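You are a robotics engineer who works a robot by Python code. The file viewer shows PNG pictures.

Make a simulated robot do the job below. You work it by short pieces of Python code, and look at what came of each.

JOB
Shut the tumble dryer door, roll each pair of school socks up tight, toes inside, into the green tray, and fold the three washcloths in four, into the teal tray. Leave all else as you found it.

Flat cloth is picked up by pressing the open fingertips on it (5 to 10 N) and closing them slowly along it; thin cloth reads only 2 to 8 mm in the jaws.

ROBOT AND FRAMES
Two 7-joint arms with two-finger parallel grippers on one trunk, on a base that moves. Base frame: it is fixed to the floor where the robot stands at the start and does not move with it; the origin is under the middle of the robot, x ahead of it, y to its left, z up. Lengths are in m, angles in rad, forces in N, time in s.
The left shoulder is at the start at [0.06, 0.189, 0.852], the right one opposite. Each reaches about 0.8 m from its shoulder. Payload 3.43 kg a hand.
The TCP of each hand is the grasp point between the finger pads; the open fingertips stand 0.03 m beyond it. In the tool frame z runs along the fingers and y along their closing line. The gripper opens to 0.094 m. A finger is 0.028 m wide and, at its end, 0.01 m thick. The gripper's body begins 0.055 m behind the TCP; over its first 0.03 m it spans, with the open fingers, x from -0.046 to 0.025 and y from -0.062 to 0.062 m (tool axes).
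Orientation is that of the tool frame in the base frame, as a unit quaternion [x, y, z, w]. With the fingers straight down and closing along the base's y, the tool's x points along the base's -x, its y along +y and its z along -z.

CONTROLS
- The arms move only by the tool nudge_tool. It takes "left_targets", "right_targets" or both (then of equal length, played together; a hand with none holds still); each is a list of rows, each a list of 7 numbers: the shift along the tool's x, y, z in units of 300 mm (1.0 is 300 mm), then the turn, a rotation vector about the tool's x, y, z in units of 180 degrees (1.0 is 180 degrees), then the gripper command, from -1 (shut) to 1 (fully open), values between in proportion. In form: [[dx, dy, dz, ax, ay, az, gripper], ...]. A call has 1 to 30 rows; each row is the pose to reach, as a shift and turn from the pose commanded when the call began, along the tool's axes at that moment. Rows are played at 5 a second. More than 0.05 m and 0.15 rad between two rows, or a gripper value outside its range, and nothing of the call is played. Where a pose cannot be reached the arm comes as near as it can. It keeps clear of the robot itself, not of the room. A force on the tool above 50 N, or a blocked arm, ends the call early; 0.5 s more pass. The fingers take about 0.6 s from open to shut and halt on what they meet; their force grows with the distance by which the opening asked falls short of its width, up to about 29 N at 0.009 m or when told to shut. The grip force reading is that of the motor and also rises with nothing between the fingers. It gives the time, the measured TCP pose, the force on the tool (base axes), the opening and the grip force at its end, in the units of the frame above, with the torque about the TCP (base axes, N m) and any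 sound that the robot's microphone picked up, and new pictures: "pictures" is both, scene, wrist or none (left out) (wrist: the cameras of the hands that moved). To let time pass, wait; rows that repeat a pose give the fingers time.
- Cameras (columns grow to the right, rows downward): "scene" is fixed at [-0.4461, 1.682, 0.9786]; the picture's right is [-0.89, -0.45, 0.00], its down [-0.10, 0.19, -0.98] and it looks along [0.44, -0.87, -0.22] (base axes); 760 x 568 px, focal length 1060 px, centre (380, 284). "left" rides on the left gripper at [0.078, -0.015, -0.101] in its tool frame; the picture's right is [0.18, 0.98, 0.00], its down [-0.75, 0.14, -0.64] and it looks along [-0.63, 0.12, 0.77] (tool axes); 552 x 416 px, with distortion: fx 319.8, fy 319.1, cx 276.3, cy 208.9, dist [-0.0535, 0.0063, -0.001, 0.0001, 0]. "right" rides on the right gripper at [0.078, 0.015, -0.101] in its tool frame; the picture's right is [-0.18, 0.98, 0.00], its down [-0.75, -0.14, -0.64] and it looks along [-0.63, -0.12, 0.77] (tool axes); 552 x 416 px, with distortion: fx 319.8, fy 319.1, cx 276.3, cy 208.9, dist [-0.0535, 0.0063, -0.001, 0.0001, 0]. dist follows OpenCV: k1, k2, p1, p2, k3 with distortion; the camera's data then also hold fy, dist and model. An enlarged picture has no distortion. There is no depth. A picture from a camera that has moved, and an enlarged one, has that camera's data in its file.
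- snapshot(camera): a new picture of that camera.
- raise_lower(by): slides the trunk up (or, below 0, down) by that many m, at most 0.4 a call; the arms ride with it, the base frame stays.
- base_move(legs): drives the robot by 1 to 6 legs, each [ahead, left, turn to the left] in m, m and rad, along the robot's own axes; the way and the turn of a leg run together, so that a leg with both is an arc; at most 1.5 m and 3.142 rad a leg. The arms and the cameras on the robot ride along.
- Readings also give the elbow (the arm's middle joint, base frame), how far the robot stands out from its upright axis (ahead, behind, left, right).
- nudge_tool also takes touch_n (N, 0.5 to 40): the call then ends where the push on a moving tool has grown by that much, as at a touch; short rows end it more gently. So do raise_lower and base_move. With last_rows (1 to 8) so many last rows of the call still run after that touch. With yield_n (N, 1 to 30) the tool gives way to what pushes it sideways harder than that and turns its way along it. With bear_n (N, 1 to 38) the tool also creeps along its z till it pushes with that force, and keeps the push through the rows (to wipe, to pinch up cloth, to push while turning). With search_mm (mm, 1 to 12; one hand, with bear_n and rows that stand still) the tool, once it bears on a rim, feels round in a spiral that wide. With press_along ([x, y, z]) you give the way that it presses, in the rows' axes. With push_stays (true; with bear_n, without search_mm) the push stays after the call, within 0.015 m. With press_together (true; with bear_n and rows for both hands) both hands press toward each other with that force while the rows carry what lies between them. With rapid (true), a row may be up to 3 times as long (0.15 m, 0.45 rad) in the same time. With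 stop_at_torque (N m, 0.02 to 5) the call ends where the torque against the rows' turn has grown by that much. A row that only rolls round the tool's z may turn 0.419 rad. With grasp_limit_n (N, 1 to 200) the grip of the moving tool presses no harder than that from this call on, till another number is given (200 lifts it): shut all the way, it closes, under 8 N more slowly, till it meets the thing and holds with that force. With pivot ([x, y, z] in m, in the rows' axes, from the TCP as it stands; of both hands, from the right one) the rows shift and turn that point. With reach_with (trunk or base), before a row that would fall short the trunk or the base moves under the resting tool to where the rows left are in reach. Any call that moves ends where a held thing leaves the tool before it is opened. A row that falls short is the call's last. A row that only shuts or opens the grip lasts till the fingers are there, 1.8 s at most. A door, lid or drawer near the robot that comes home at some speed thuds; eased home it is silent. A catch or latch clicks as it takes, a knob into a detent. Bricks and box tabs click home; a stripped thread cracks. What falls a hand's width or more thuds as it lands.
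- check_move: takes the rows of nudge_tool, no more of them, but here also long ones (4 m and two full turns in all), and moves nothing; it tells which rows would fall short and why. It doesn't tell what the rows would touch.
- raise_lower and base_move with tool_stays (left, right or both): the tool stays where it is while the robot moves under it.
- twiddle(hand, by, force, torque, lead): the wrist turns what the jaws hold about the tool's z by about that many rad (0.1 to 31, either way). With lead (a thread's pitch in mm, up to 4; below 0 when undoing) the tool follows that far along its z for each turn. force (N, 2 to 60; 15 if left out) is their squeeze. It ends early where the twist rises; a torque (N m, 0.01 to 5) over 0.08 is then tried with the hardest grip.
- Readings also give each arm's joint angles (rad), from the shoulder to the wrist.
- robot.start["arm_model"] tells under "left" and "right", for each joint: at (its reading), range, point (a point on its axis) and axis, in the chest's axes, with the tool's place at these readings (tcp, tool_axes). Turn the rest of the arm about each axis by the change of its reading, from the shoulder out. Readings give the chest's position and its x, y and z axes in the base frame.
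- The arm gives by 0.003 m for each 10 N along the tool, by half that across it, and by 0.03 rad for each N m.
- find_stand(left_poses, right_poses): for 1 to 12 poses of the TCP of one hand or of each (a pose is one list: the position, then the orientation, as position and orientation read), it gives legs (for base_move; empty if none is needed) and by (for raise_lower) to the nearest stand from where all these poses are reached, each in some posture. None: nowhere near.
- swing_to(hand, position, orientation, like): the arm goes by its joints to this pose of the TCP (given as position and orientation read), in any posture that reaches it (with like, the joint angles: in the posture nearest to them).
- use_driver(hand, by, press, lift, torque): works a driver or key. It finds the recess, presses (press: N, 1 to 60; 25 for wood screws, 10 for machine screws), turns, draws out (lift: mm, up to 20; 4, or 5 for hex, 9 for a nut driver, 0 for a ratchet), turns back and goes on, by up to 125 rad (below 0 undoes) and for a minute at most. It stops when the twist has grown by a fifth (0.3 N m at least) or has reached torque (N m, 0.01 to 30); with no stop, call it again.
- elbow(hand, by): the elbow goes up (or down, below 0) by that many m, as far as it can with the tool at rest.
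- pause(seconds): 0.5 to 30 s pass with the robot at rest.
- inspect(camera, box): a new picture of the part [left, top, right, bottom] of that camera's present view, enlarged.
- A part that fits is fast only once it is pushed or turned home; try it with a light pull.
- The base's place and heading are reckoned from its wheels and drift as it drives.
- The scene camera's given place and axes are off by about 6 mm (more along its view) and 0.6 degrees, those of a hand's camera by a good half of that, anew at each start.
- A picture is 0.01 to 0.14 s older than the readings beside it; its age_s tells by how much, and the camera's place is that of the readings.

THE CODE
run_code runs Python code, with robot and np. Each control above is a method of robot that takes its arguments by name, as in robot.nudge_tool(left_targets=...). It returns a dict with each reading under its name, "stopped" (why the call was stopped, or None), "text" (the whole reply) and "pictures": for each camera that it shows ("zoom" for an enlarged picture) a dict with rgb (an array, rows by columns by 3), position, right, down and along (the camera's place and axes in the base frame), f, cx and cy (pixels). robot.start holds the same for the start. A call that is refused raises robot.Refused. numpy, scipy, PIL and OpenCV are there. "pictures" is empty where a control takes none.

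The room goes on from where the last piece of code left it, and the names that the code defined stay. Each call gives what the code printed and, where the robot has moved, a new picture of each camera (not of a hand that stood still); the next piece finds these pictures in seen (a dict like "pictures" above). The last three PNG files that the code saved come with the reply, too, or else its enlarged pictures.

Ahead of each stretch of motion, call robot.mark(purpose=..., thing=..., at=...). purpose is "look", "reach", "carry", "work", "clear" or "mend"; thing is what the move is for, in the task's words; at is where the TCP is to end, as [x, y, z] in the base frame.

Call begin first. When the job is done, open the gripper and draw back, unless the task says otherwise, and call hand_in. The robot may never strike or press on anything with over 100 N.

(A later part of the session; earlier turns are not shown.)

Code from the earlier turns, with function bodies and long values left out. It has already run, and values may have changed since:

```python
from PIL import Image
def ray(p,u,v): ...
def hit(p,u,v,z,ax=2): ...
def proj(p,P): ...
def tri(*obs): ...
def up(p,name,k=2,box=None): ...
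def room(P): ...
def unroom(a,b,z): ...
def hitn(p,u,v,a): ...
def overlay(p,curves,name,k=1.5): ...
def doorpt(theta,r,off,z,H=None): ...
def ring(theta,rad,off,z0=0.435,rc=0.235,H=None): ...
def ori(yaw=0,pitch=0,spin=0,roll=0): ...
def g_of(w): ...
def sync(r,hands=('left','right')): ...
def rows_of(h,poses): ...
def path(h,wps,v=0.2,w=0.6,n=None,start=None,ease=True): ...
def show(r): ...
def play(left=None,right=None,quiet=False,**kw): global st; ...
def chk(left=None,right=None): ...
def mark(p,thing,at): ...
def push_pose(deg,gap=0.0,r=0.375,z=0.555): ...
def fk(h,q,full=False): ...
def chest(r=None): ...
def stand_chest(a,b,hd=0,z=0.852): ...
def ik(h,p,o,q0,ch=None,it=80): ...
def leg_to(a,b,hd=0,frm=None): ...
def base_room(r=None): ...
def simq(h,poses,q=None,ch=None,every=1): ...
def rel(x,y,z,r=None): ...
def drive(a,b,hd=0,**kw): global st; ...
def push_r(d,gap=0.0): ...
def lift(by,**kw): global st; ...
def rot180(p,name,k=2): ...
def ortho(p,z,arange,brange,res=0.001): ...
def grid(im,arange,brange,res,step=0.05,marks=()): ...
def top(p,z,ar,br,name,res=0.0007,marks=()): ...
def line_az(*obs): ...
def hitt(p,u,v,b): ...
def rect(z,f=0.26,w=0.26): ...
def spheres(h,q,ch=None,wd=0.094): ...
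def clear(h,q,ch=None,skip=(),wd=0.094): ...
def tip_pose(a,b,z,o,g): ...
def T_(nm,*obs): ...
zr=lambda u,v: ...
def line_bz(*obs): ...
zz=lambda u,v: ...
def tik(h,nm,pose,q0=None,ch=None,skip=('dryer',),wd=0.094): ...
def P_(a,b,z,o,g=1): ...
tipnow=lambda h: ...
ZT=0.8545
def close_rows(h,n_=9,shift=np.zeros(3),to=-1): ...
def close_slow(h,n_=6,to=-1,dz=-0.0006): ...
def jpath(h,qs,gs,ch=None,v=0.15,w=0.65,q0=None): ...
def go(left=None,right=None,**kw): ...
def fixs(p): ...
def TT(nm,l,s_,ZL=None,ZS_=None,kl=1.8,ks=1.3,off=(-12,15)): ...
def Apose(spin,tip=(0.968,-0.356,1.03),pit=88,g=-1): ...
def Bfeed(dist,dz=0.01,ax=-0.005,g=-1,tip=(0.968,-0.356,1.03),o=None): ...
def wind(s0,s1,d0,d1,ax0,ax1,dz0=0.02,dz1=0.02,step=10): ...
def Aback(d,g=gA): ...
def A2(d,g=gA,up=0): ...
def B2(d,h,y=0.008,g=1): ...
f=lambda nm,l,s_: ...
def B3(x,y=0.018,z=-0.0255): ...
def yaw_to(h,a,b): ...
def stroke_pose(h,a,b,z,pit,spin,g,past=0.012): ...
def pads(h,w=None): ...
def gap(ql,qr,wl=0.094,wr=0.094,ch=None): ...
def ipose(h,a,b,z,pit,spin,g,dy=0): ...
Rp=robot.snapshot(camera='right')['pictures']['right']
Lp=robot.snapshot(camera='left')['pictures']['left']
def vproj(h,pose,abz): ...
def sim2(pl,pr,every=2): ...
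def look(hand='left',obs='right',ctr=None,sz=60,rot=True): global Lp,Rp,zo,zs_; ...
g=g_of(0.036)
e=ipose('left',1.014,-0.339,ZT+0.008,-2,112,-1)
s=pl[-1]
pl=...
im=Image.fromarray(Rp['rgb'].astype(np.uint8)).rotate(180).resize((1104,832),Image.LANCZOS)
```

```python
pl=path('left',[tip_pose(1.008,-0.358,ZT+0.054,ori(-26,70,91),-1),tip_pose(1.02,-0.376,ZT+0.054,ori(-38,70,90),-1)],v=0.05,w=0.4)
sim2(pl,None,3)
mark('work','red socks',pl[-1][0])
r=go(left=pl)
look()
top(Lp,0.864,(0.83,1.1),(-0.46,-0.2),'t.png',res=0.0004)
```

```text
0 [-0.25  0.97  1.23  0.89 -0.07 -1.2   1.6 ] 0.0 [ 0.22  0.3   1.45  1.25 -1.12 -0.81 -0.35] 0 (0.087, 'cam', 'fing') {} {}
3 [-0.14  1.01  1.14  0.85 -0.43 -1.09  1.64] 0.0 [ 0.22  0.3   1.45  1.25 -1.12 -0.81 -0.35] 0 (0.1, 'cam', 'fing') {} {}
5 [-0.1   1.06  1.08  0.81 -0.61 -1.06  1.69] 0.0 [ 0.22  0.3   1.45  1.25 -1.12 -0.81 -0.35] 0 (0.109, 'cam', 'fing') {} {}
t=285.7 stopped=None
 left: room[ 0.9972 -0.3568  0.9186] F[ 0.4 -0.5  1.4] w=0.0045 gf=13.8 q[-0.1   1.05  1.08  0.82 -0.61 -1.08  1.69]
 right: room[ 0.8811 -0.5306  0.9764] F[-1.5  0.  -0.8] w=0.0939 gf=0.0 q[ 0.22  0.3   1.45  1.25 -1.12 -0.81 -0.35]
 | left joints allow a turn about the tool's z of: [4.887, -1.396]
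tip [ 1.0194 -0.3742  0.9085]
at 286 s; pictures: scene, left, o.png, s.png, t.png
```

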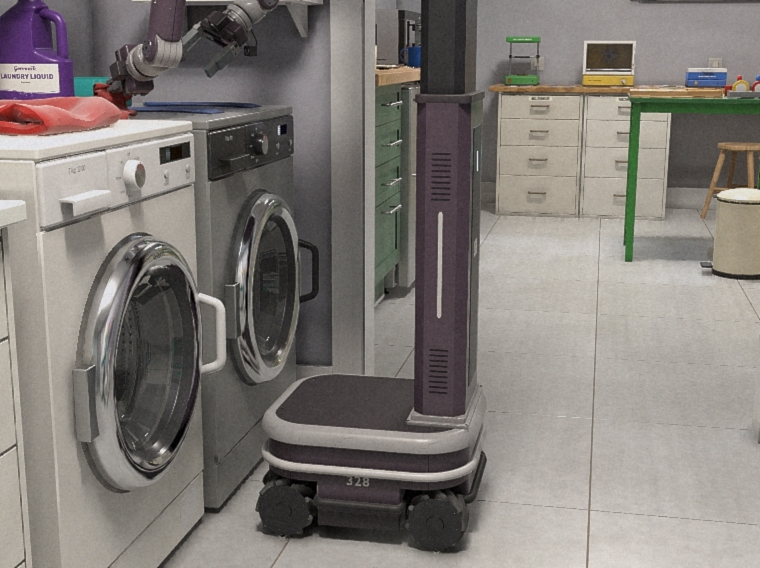

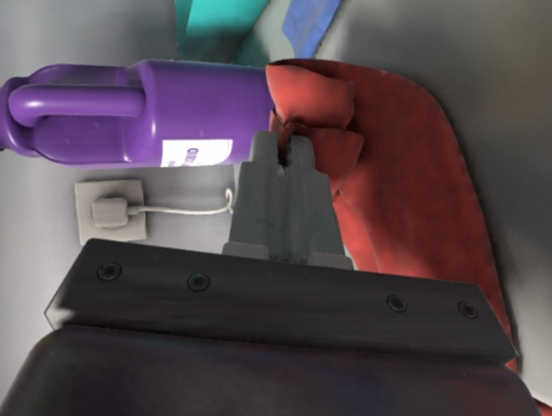

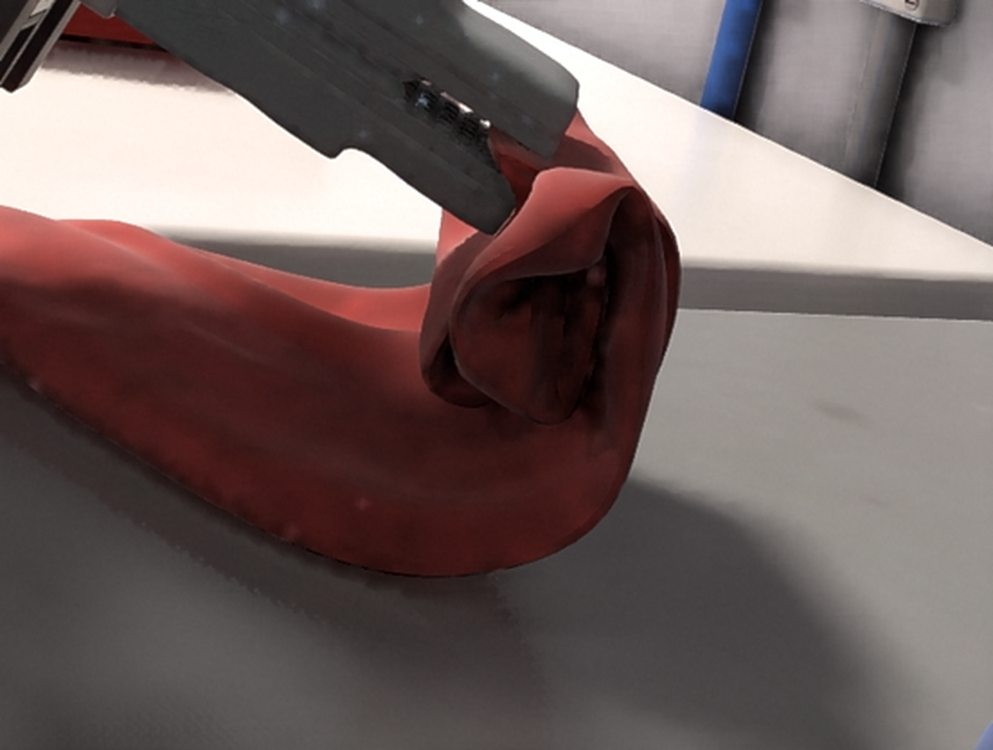

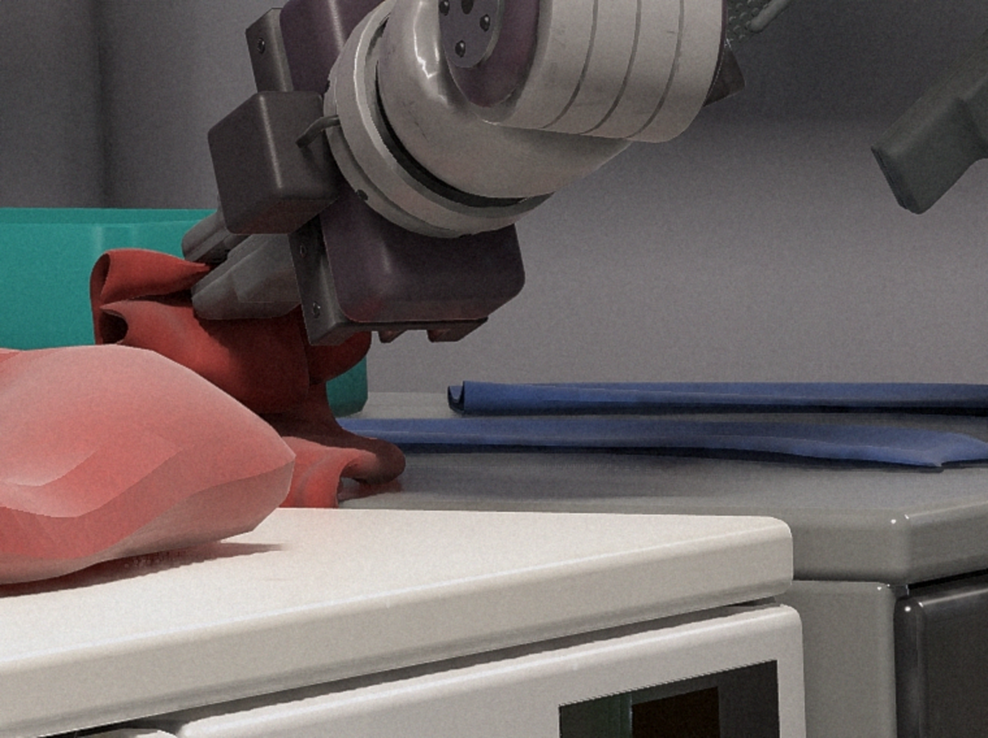

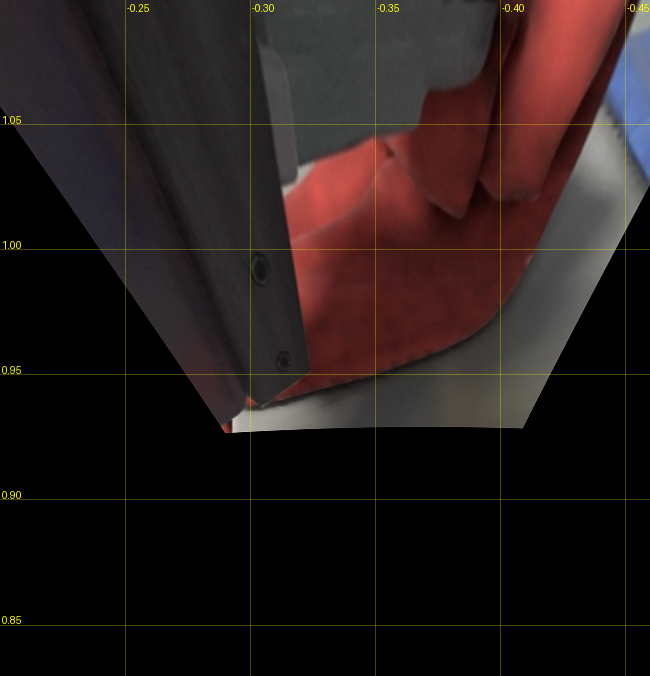

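```python
pl=path('left',[tip_pose(1.018,-0.374,ZT+0.054,ori(-15,70,90),-1),tip_pose(1.015,-0.372,ZT+0.054,ori(6,70,90),-1)],v=0.05,w=0.45)
sim2(pl,None,3)
mark('mend','red socks',pl[-1][0])
```

```text
0 [-0.13  1.04  1.1   0.83 -0.51 -1.07  1.66] 0.0 [ 0.22  0.3   1.45  1.25 -1.12 -0.81 -0.35] 0 (0.101, 'cam', 'fing') {} {}
3 [-0.28  1.    1.16  0.84 -0.11 -1.09  1.59] 0.0 [ 0.22  0.3   1.45  1.25 -1.12 -0.81 -0.35] 0 (0.07, 'cam', 'fing') {} {}
6 [-0.47  1.02  1.14  0.83  0.41 -1.08  1.51] 0.0 [ 0.22  0.3   1.45  1.25 -1.12 -0.81 -0.35] 0 (0.043, 'cam', 'fing') {} {}
9 [-0.58  1.07  1.06  0.81  0.75 -1.07  1.42] 0.0 [ 0.22  0.3   1.45  1.25 -1.12 -0.81 -0.35] 0 (0.039, 'cam', 'fing') {} {}
at 286 s; pictures: none, as the robot has not moved
```

```python
pl=path('left',[tip_pose(1.018,-0.372,ZT+0.054,ori(-15,70,90),-1),tip_pose(1.015,-0.368,ZT+0.053,ori(5,70,90),-1)],v=0.05,w=0.45)
pl+=path('left',[tip_pose(0.998,-0.370,ZT+0.047,ori(5,68,90),-1),tip_pose(0.982,-0.370,ZT+0.04,ori(1,63,90),-1)],v=0.04,w=0.4,start=pl[-1])
sim2(pl,None,3)
r=go(left=pl)
look()
top(Lp,0.864,(0.83,1.1),(-0.46,-0.2),'t.png',res=0.0004)
```

```text
0 [-0.13  1.04  1.1   0.83 -0.52 -1.07  1.66] 0.0 [ 0.22  0.3   1.45  1.25 -1.12 -0.81 -0.35] 0 (0.102, 'cam', 'fing') {} {}
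3 [-0.27  1.    1.16  0.84 -0.12 -1.09  1.59] 0.0 [ 0.22  0.3   1.45  1.25 -1.12 -0.81 -0.35] 0 (0.072, 'cam', 'fing') {} {}
6 [-0.46  1.01  1.14  0.84  0.37 -1.08  1.51] 0.0 [ 0.22  0.3   1.45  1.25 -1.12 -0.81 -0.35] 0 (0.046, 'cam', 'fing') {} {}
9 [-0.57  1.06  1.08  0.81  0.71 -1.07  1.44] 0.0 [ 0.22  0.3   1.45  1.25 -1.12 -0.81 -0.35] 0 (0.04, 'cam', 'fing') {} {}
12 [-0.59  1.01  1.12  0.86  0.71 -1.05  1.47] 0.0 [ 0.22  0.3   1.45  1.25 -1.12 -0.81 -0.35] 0 (0.026, 'cam', 'fing') {} {}
14 [-0.57  0.95  1.16  0.92  0.62 -1.    1.5 ] 0.0 [ 0.22  0.3   1.45  1.25 -1.12 -0.81 -0.35] 0 (0.025, 'cam', 'fing') {} {}
t=289.2 stopped=None
 left: room[ 0.9543 -0.3697  0.9079] F[ 0.1 -0.3  1.6] w=0.0045 gf=13.5 q[-0.57  0.95  1.15  0.93  0.63 -1.02  1.5 ]
 right: room[ 0.8807 -0.5312  0.9763] F[-1.6  0.1 -0.9] w=0.0939 gf=0.1 q[ 0.22  0.3   1.45  1.25 -1.12 -0.81 -0.35]
 | left joints allow a turn about the tool's z of: [4.538, -1.571]
tip [ 0.981  -0.3691  0.8943]
at 289 s; pictures: scene, left, o.png, s.png, t.png
```

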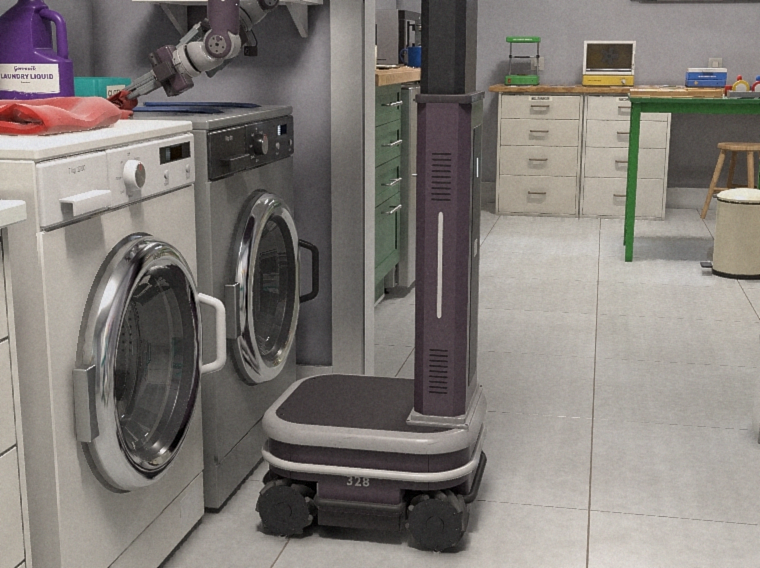

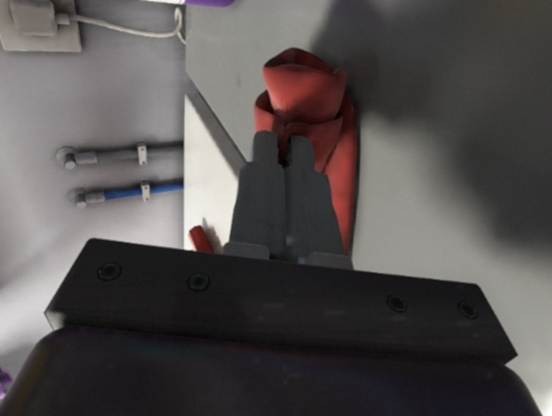

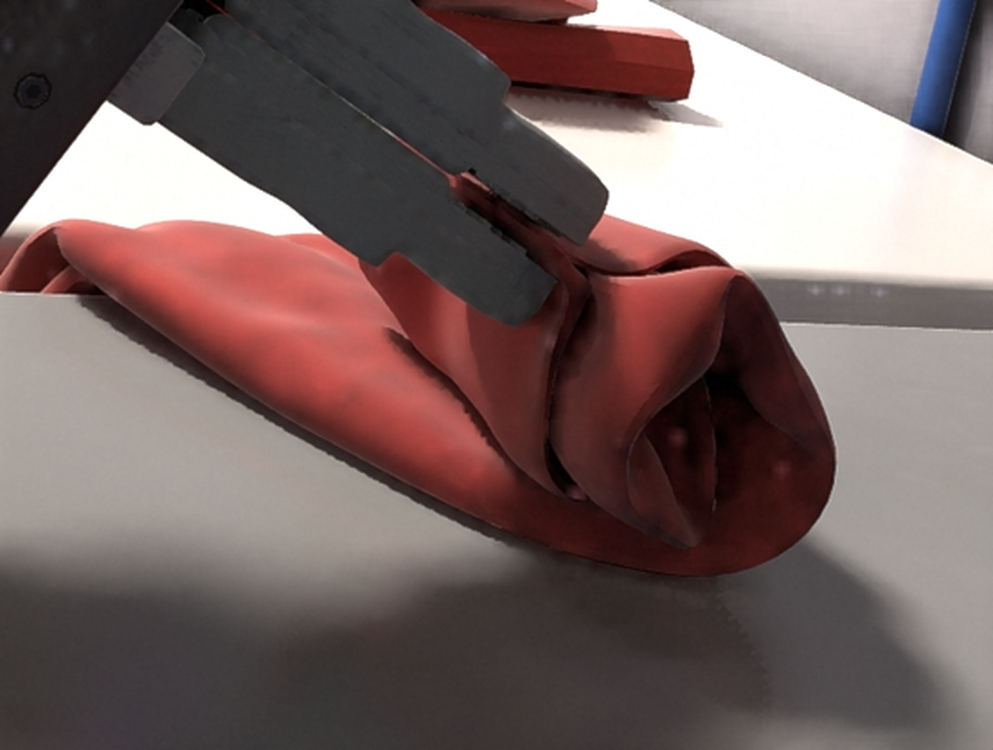

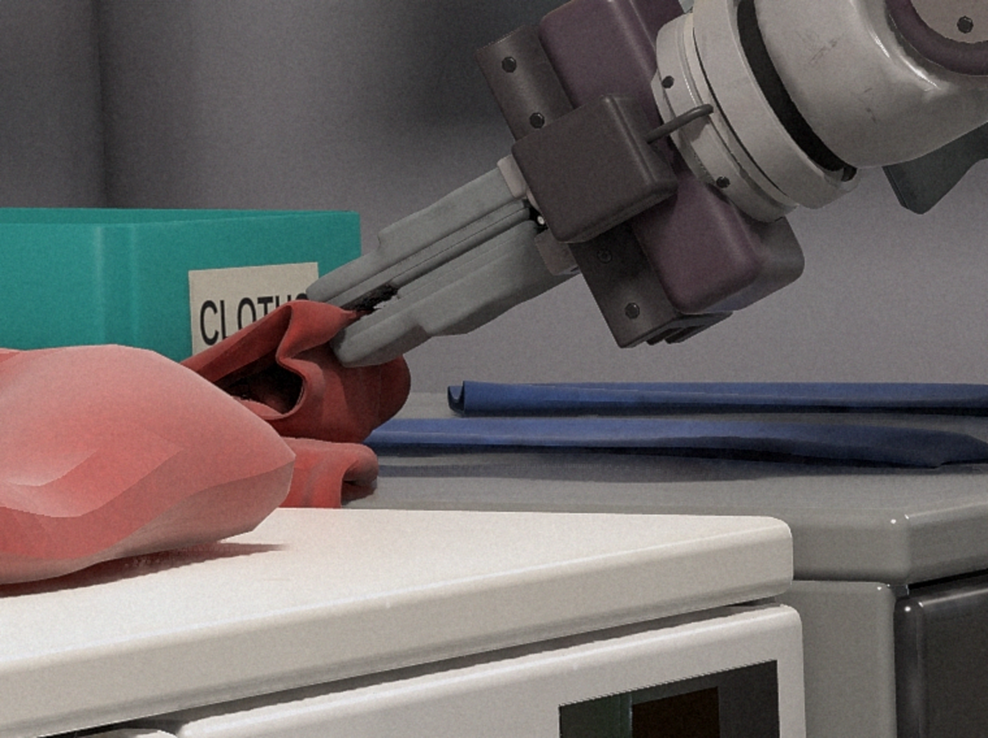

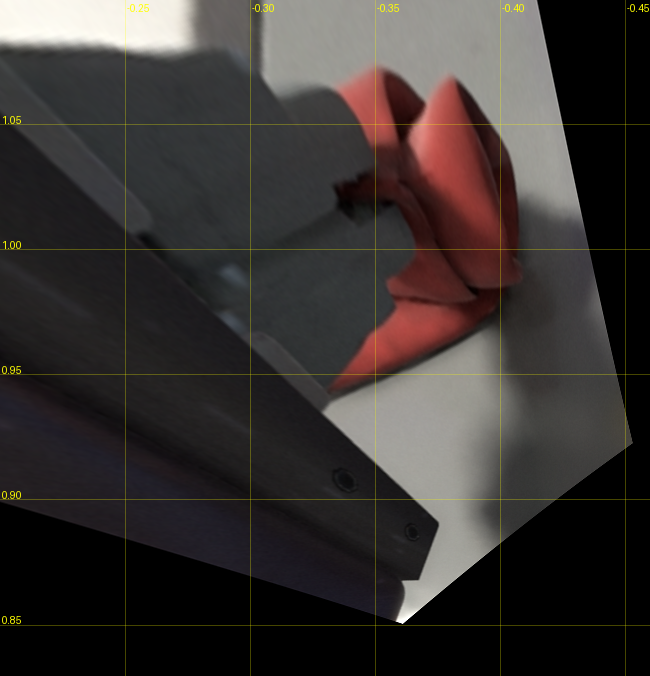

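```python
pl=path('left',[tip_pose(0.967,-0.351,ZT+0.043,ori(-28,63,90),-1),tip_pose(0.966,-0.326,ZT+0.041,ori(-56,62,90),-1)],v=0.04,w=0.45)
sim2(pl,None,3)
mark('work','red socks',pl[-1][0])
r=go(left=pl)
look()
top(Lp,0.864,(0.83,1.1),(-0.46,-0.2),'t.png',res=0.0004)
```

```text
0 [-0.53  0.93  1.18  0.94  0.52 -1.02  1.52] 0.0 [ 0.22  0.3   1.45  1.25 -1.12 -0.81 -0.35] 0 (0.03, 'cam', 'fing') {} {}
3 [-0.38  0.87  1.26  0.98  0.14 -1.07  1.57] 0.0 [ 0.22  0.3   1.45  1.25 -1.12 -0.81 -0.35] 0 (0.059, 'cam', 'fing') {} {}
6 [-0.13  0.87  1.25  0.99 -0.4  -1.07  1.58] 0.0 [ 0.22  0.3   1.45  1.25 -1.12 -0.81 -0.35] 0 (0.11, 'cam', 'fing') {} {}
9 [ 0.06  0.93  1.15  0.95 -0.9  -1.02  1.67] 0.0 [ 0.22  0.3   1.45  1.25 -1.12 -0.81 -0.35] 0 (0.159, 'cam', 'fing') {} {}
12 [ 0.15  1.02  1.02  0.91 -1.23 -1.01  1.77] 0.0 [ 0.22  0.3   1.45  1.25 -1.12 -0.81 -0.35] 0 (0.194, 'cam', 'fing') {} {}
t=292.3 stopped=None
 left: room[ 0.9505 -0.3028  0.9093] F[ 0.2 -0.9  0.9] w=0.0045 gf=13.0 q[ 0.15  1.02  1.02  0.93 -1.22 -1.02  1.76]
 right: room[ 0.8806 -0.5303  0.9764] F[-1.5 -0.2 -0.8] w=0.0939 gf=0.1 q[ 0.22  0.3   1.45  1.25 -1.12 -0.81 -0.35]
 | left joints allow a turn about the tool's z of: [5.061, -1.396]
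tip [ 0.9655 -0.3248  0.8954]
at 292 s; pictures: scene, left, o.png, s.png, t.png
```

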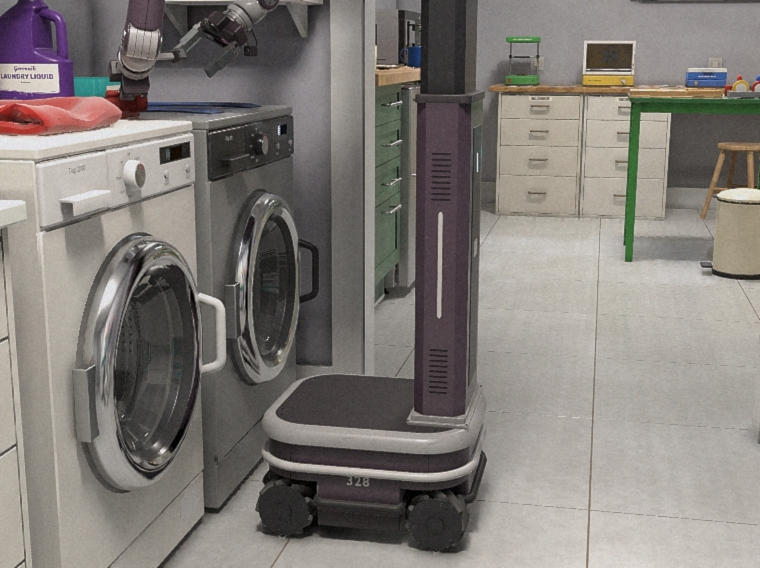

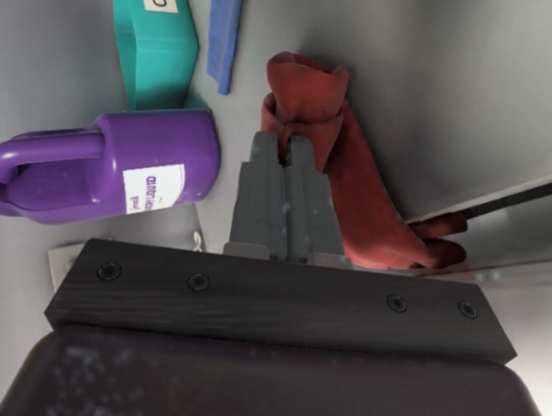

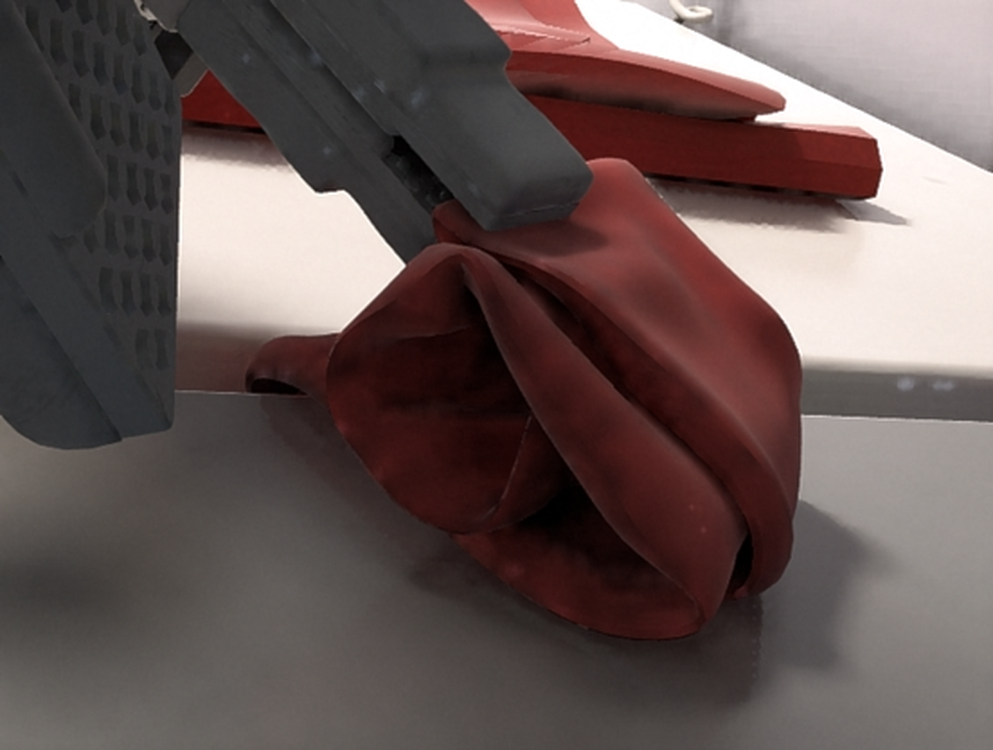

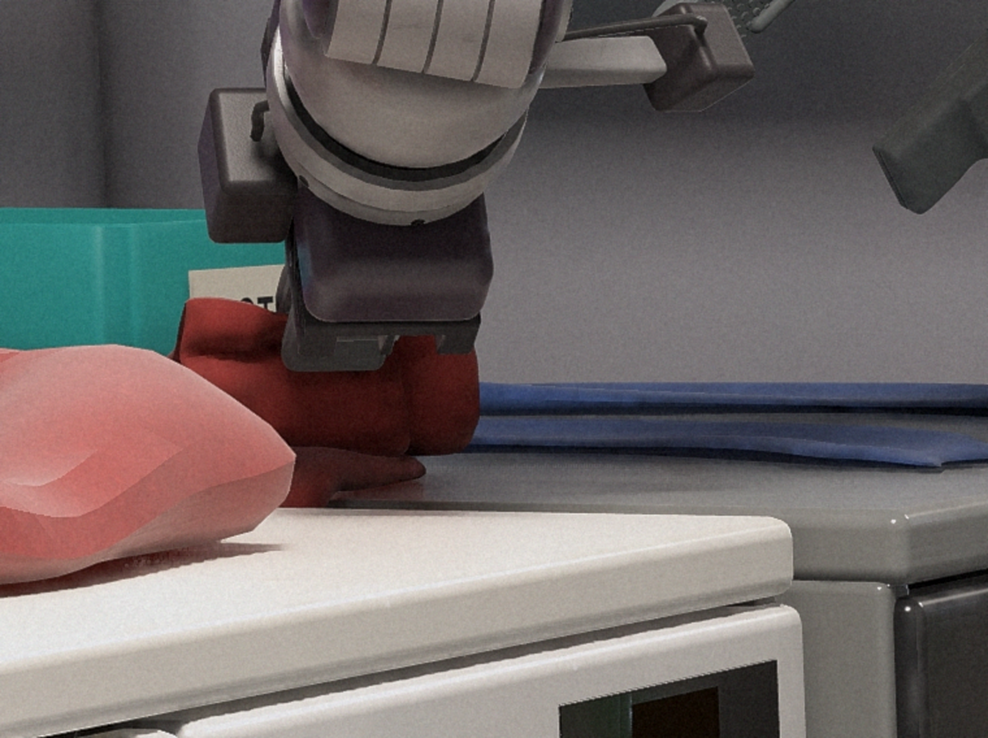

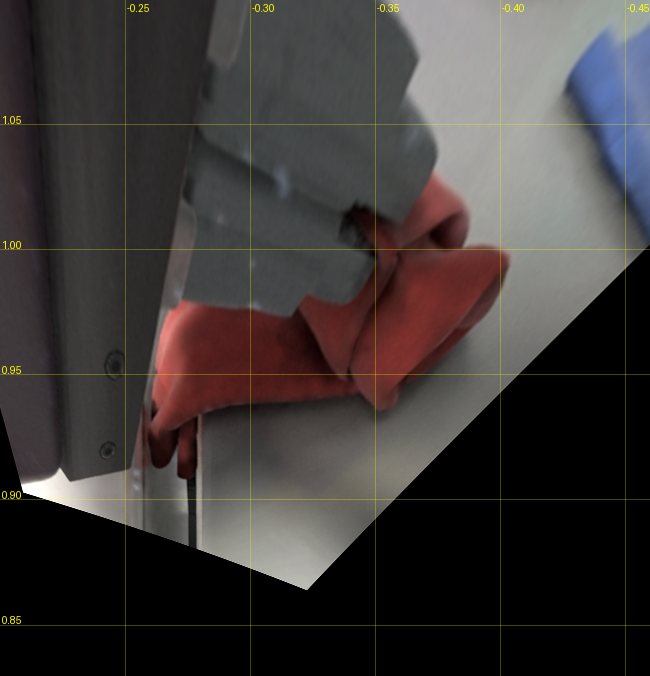

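```python
pl=path('left',[tip_pose(0.985,-0.355,ZT+0.042,ori(-60,62,90),-1),tip_pose(1.003,-0.385,ZT+0.04,ori(-62,61,90),-1)],v=0.05,w=0.45)
sim2(pl,None,4)
mark('mend','red socks',pl[-1][0])
r=go(left=pl)
look()
top(Lp,0.864,(0.85,1.12),(-0.48,-0.22),'t.png',res=0.0004)
```

```text
0 [ 0.14  1.03  1.    0.92 -1.23 -1.01  1.78] 0.0 [ 0.22  0.3   1.45  1.25 -1.12 -0.81 -0.35] 0 (0.191, 'cam', 'fing') {} {}
4 [ 0.07  1.1   0.91  0.86 -1.28 -0.98  1.87] 0.0 [ 0.22  0.3   1.45  1.25 -1.12 -0.81 -0.35] 0 (0.171, 'cam', 'fing') {} {}
8 [ 0.    1.15  0.84  0.81 -1.29 -0.94  1.94] 0.0 [ 0.22  0.3   1.45  1.25 -1.12 -0.81 -0.35] 0 (0.151, 'cam', 'fing') {} {}
t=294.5 stopped=None
 left: room[ 0.9896 -0.3608  0.9095] F[ 0.1 -0.5  0.8] w=0.0045 gf=12.8 q[ 0.01  1.14  0.84  0.83 -1.28 -0.94  1.93]
 right: room[ 0.8808 -0.5305  0.9763] F[-1.5 -0.1 -0.7] w=0.0939 gf=0.0 q[ 0.22  0.3   1.45  1.25 -1.12 -0.81 -0.35]
 | left joints allow a turn about the tool's z of: [5.236, -1.222]
tip [ 1.0021 -0.384   0.895 ]
at 295 s; pictures: scene, left, o.png, s.png, t.png
```

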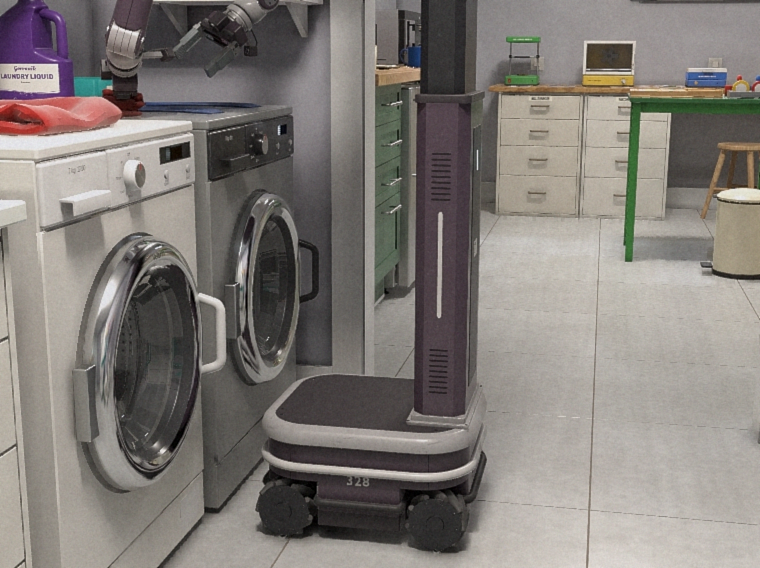

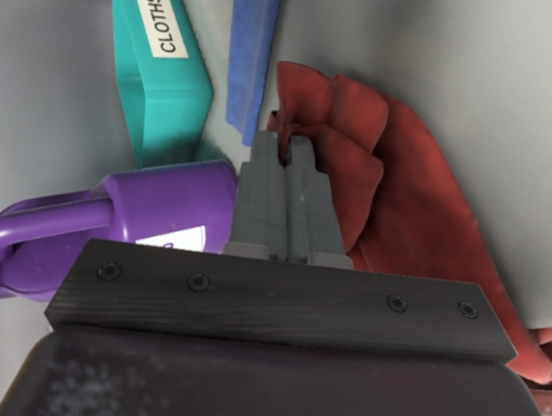

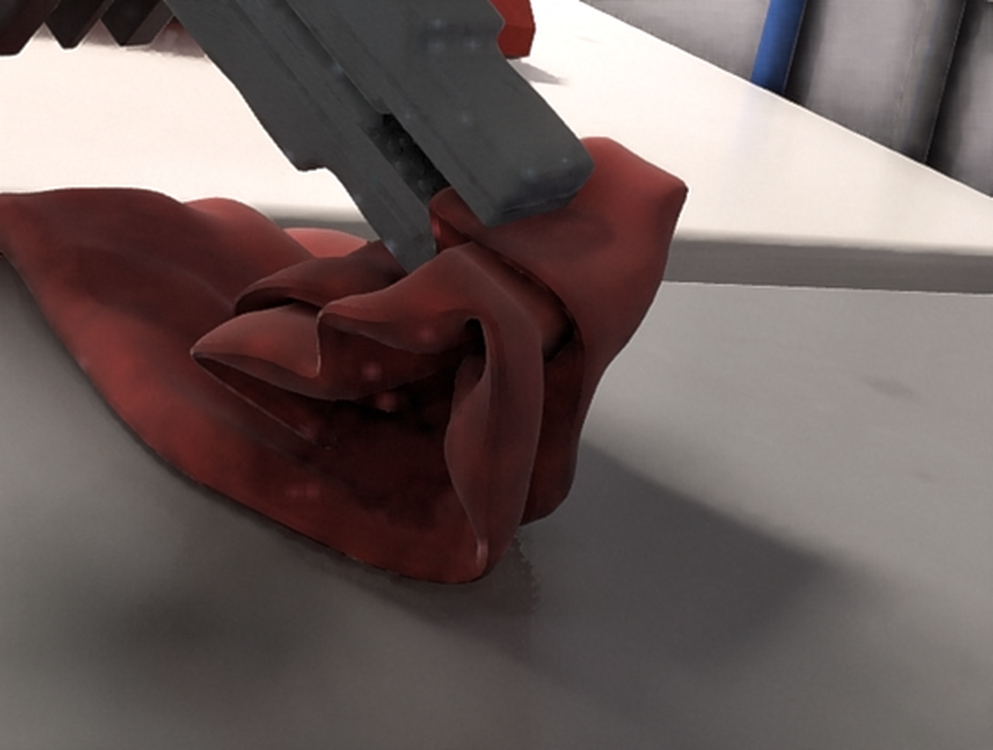

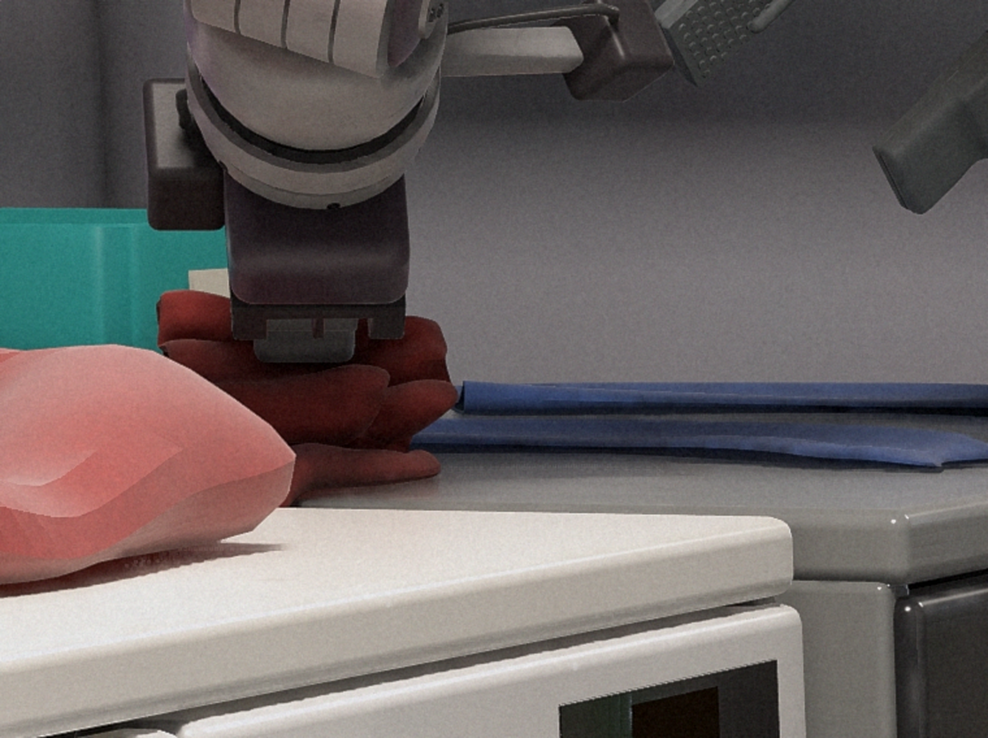

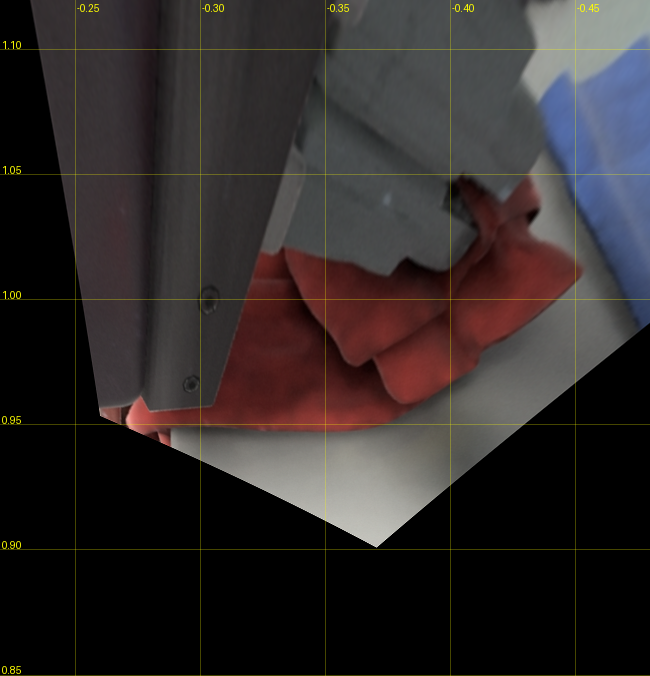

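```python
pl=path('left',[tip_pose(0.993,-0.383,ZT+0.056,ori(-78,70,90),-1),tip_pose(0.989,-0.392,ZT+0.06,ori(-88,73,90),-1),tip_pose(0.989,-0.415,ZT+0.06,ori(-89,73,90),-1)],v=0.04,w=0.45)
sim2(pl,None,4)
mark('mend','red socks',pl[-1][0])
r=go(left=pl)
look()
top(Lp,0.864,(0.85,1.12),(-0.48,-0.22),'t.png',res=0.0004)
```

```text
0 [ 0.03  1.18  0.8   0.8  -1.36 -0.98  1.96] 0.0 [ 0.22  0.3   1.45  1.25 -1.12 -0.81 -0.35] 0 (0.155, 'fing', 'fing') {} {}
4 [ 0.09  1.44  0.56  0.62 -1.69 -1.25  2.12] 0.0 [ 0.22  0.3   1.45  1.25 -1.12 -0.81 -0.35] 0 (0.155, 'fing', 'fing') {} {}
8 [ 0.04  1.6   0.4   0.5  -1.77 -1.35  2.23] 0.0 [ 0.22  0.3   1.45  1.25 -1.12 -0.81 -0.35] 0 (0.133, 'fing', 'fing') {} {}
9 [ 0.03  1.61  0.4   0.49 -1.76 -1.34  2.23] 0.0 [ 0.22  0.3   1.45  1.25 -1.12 -0.81 -0.35] 0 (0.128, 'fing', 'fing') {} {}
t=297.0 stopped=None
 left: room[ 0.9879 -0.3851  0.9228] F[ 0.1 -0.3  0.7] w=0.0042 gf=13.1 q[ 0.03  1.58  0.41  0.53 -1.75 -1.34  2.2 ]
 right: room[ 0.8808 -0.5305  0.9763] F[-1.4 -0.1 -0.9] w=0.0939 gf=0.0 q[ 0.22  0.3   1.45  1.25 -1.12 -0.81 -0.35]
 | left joints allow a turn about the tool's z of: [5.411, -0.873]
tip [ 0.9886 -0.4138  0.914 ]
at 297 s; pictures: scene, left, o.png, s.png, t.png
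```

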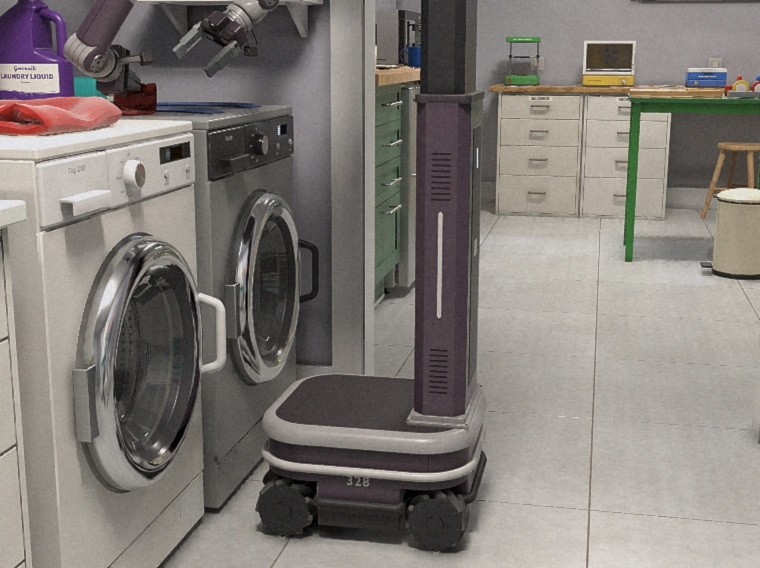

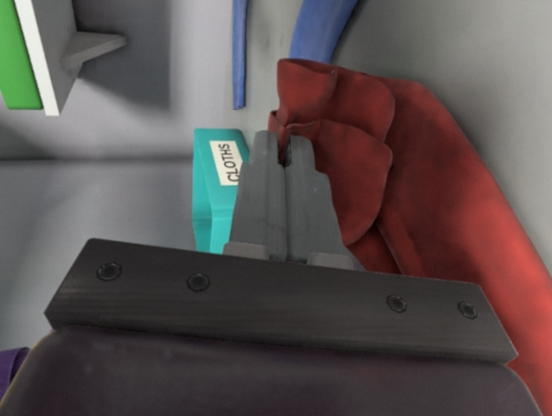

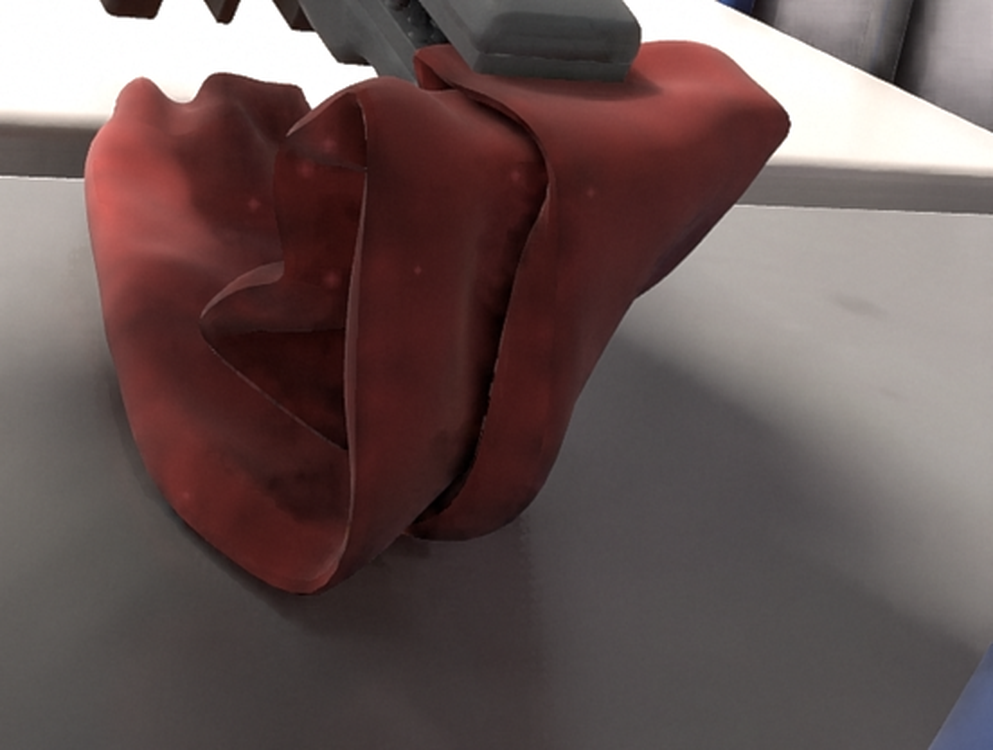

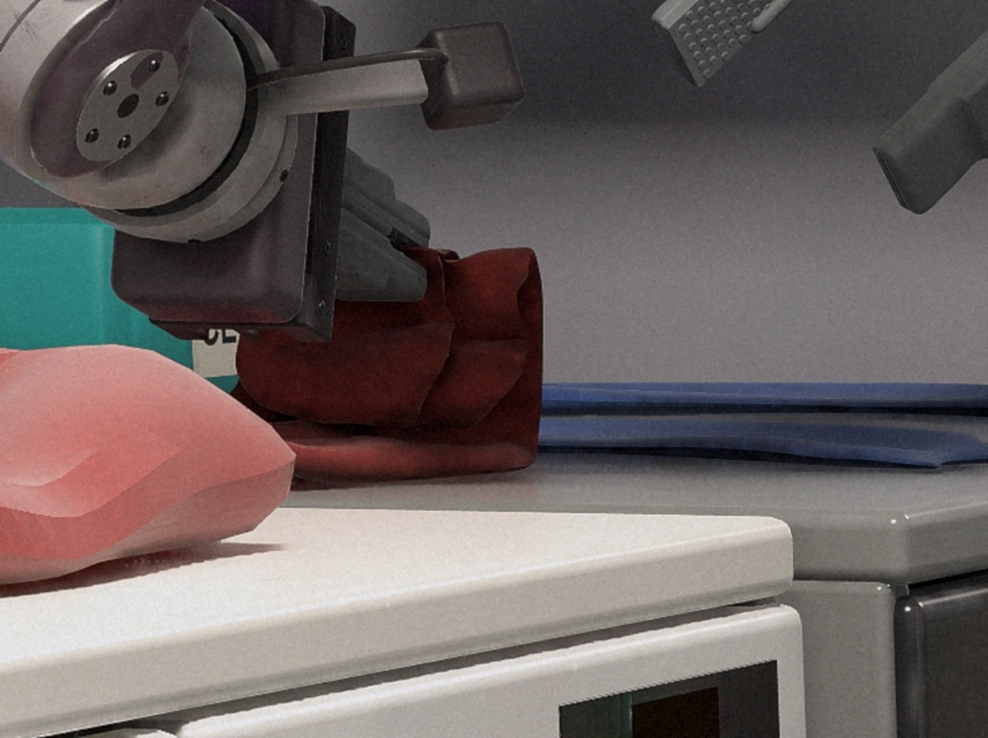

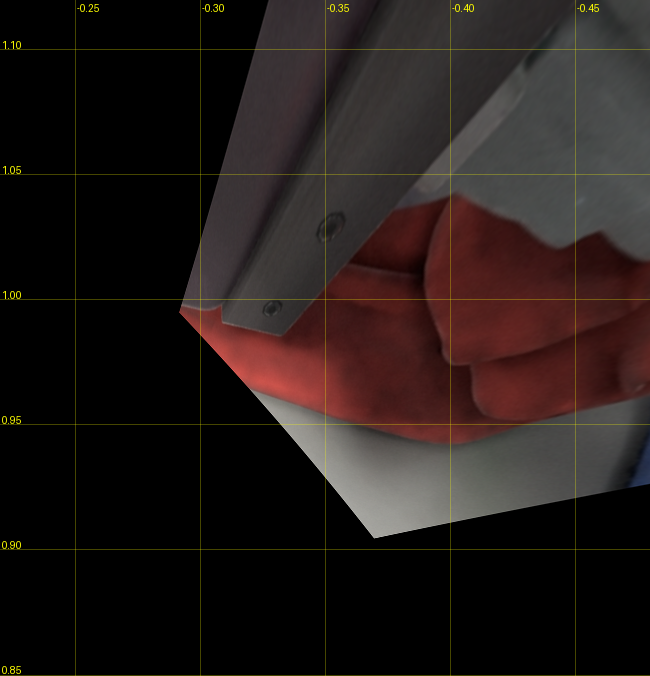

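```python
pl=path('left',[tip_pose(0.991,-0.388,ZT+0.058,ori(-89,73,90),-1),tip_pose(0.995,-0.364,ZT+0.05,ori(-90,69,90),-1),tip_pose(0.998,-0.349,ZT+0.037,ori(-91,60,90),-1)],v=0.04,w=0.45)
sim2(pl,None,4)
mark('work','red socks',pl[-1][0])
r=go(left=pl)
look()
top(Lp,0.864,(0.85,1.12),(-0.48,-0.22),'t.png',res=0.0004)
```

```text
0 [ 0.04  1.61  0.39  0.51 -1.77 -1.35  2.22] 0.0 [ 0.22  0.3   1.45  1.25 -1.12 -0.81 -0.35] 0 (0.132, 'fing', 'fing') {} {}
4 [ 0.1   1.65  0.35  0.48 -1.83 -1.38  2.25] 0.0 [ 0.22  0.3   1.45  1.25 -1.12 -0.81 -0.35] 0 (0.159, 'fing', 'fing') {} {}
8 [ 0.12  1.61  0.33  0.5  -1.99 -1.3   2.3 ] 0.0 [ 0.22  0.3   1.45  1.25 -1.12 -0.81 -0.35] 0 (0.181, 'fing', 'fing') {} {}
9 [ 0.12  1.59  0.34  0.51 -2.02 -1.26  2.31] 0.0 [ 0.22  0.3   1.45  1.25 -1.12 -0.81 -0.35] 0 (0.183, 'fing', 'fing') {} {}
t=300.1 stopped=None
 left: room[ 0.9976 -0.3227  0.906 ] F[ 0.3 -0.4  0.6] w=0.0042 gf=12.5 q[ 0.12  1.56  0.38  0.5  -2.02 -1.26  2.3 ]
 right: room[ 0.8808 -0.5301  0.9763] F[-1.3 -0.2 -1. ] w=0.0939 gf=0.0 q[ 0.22  0.3   1.45  1.26 -1.12 -0.81 -0.35]
 | left joints allow a turn about the tool's z of: [5.411, -0.698]
tip [ 0.9972 -0.3487  0.8911]
at 300 s; pictures: scene, left, o.png, s.png, t.png
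```

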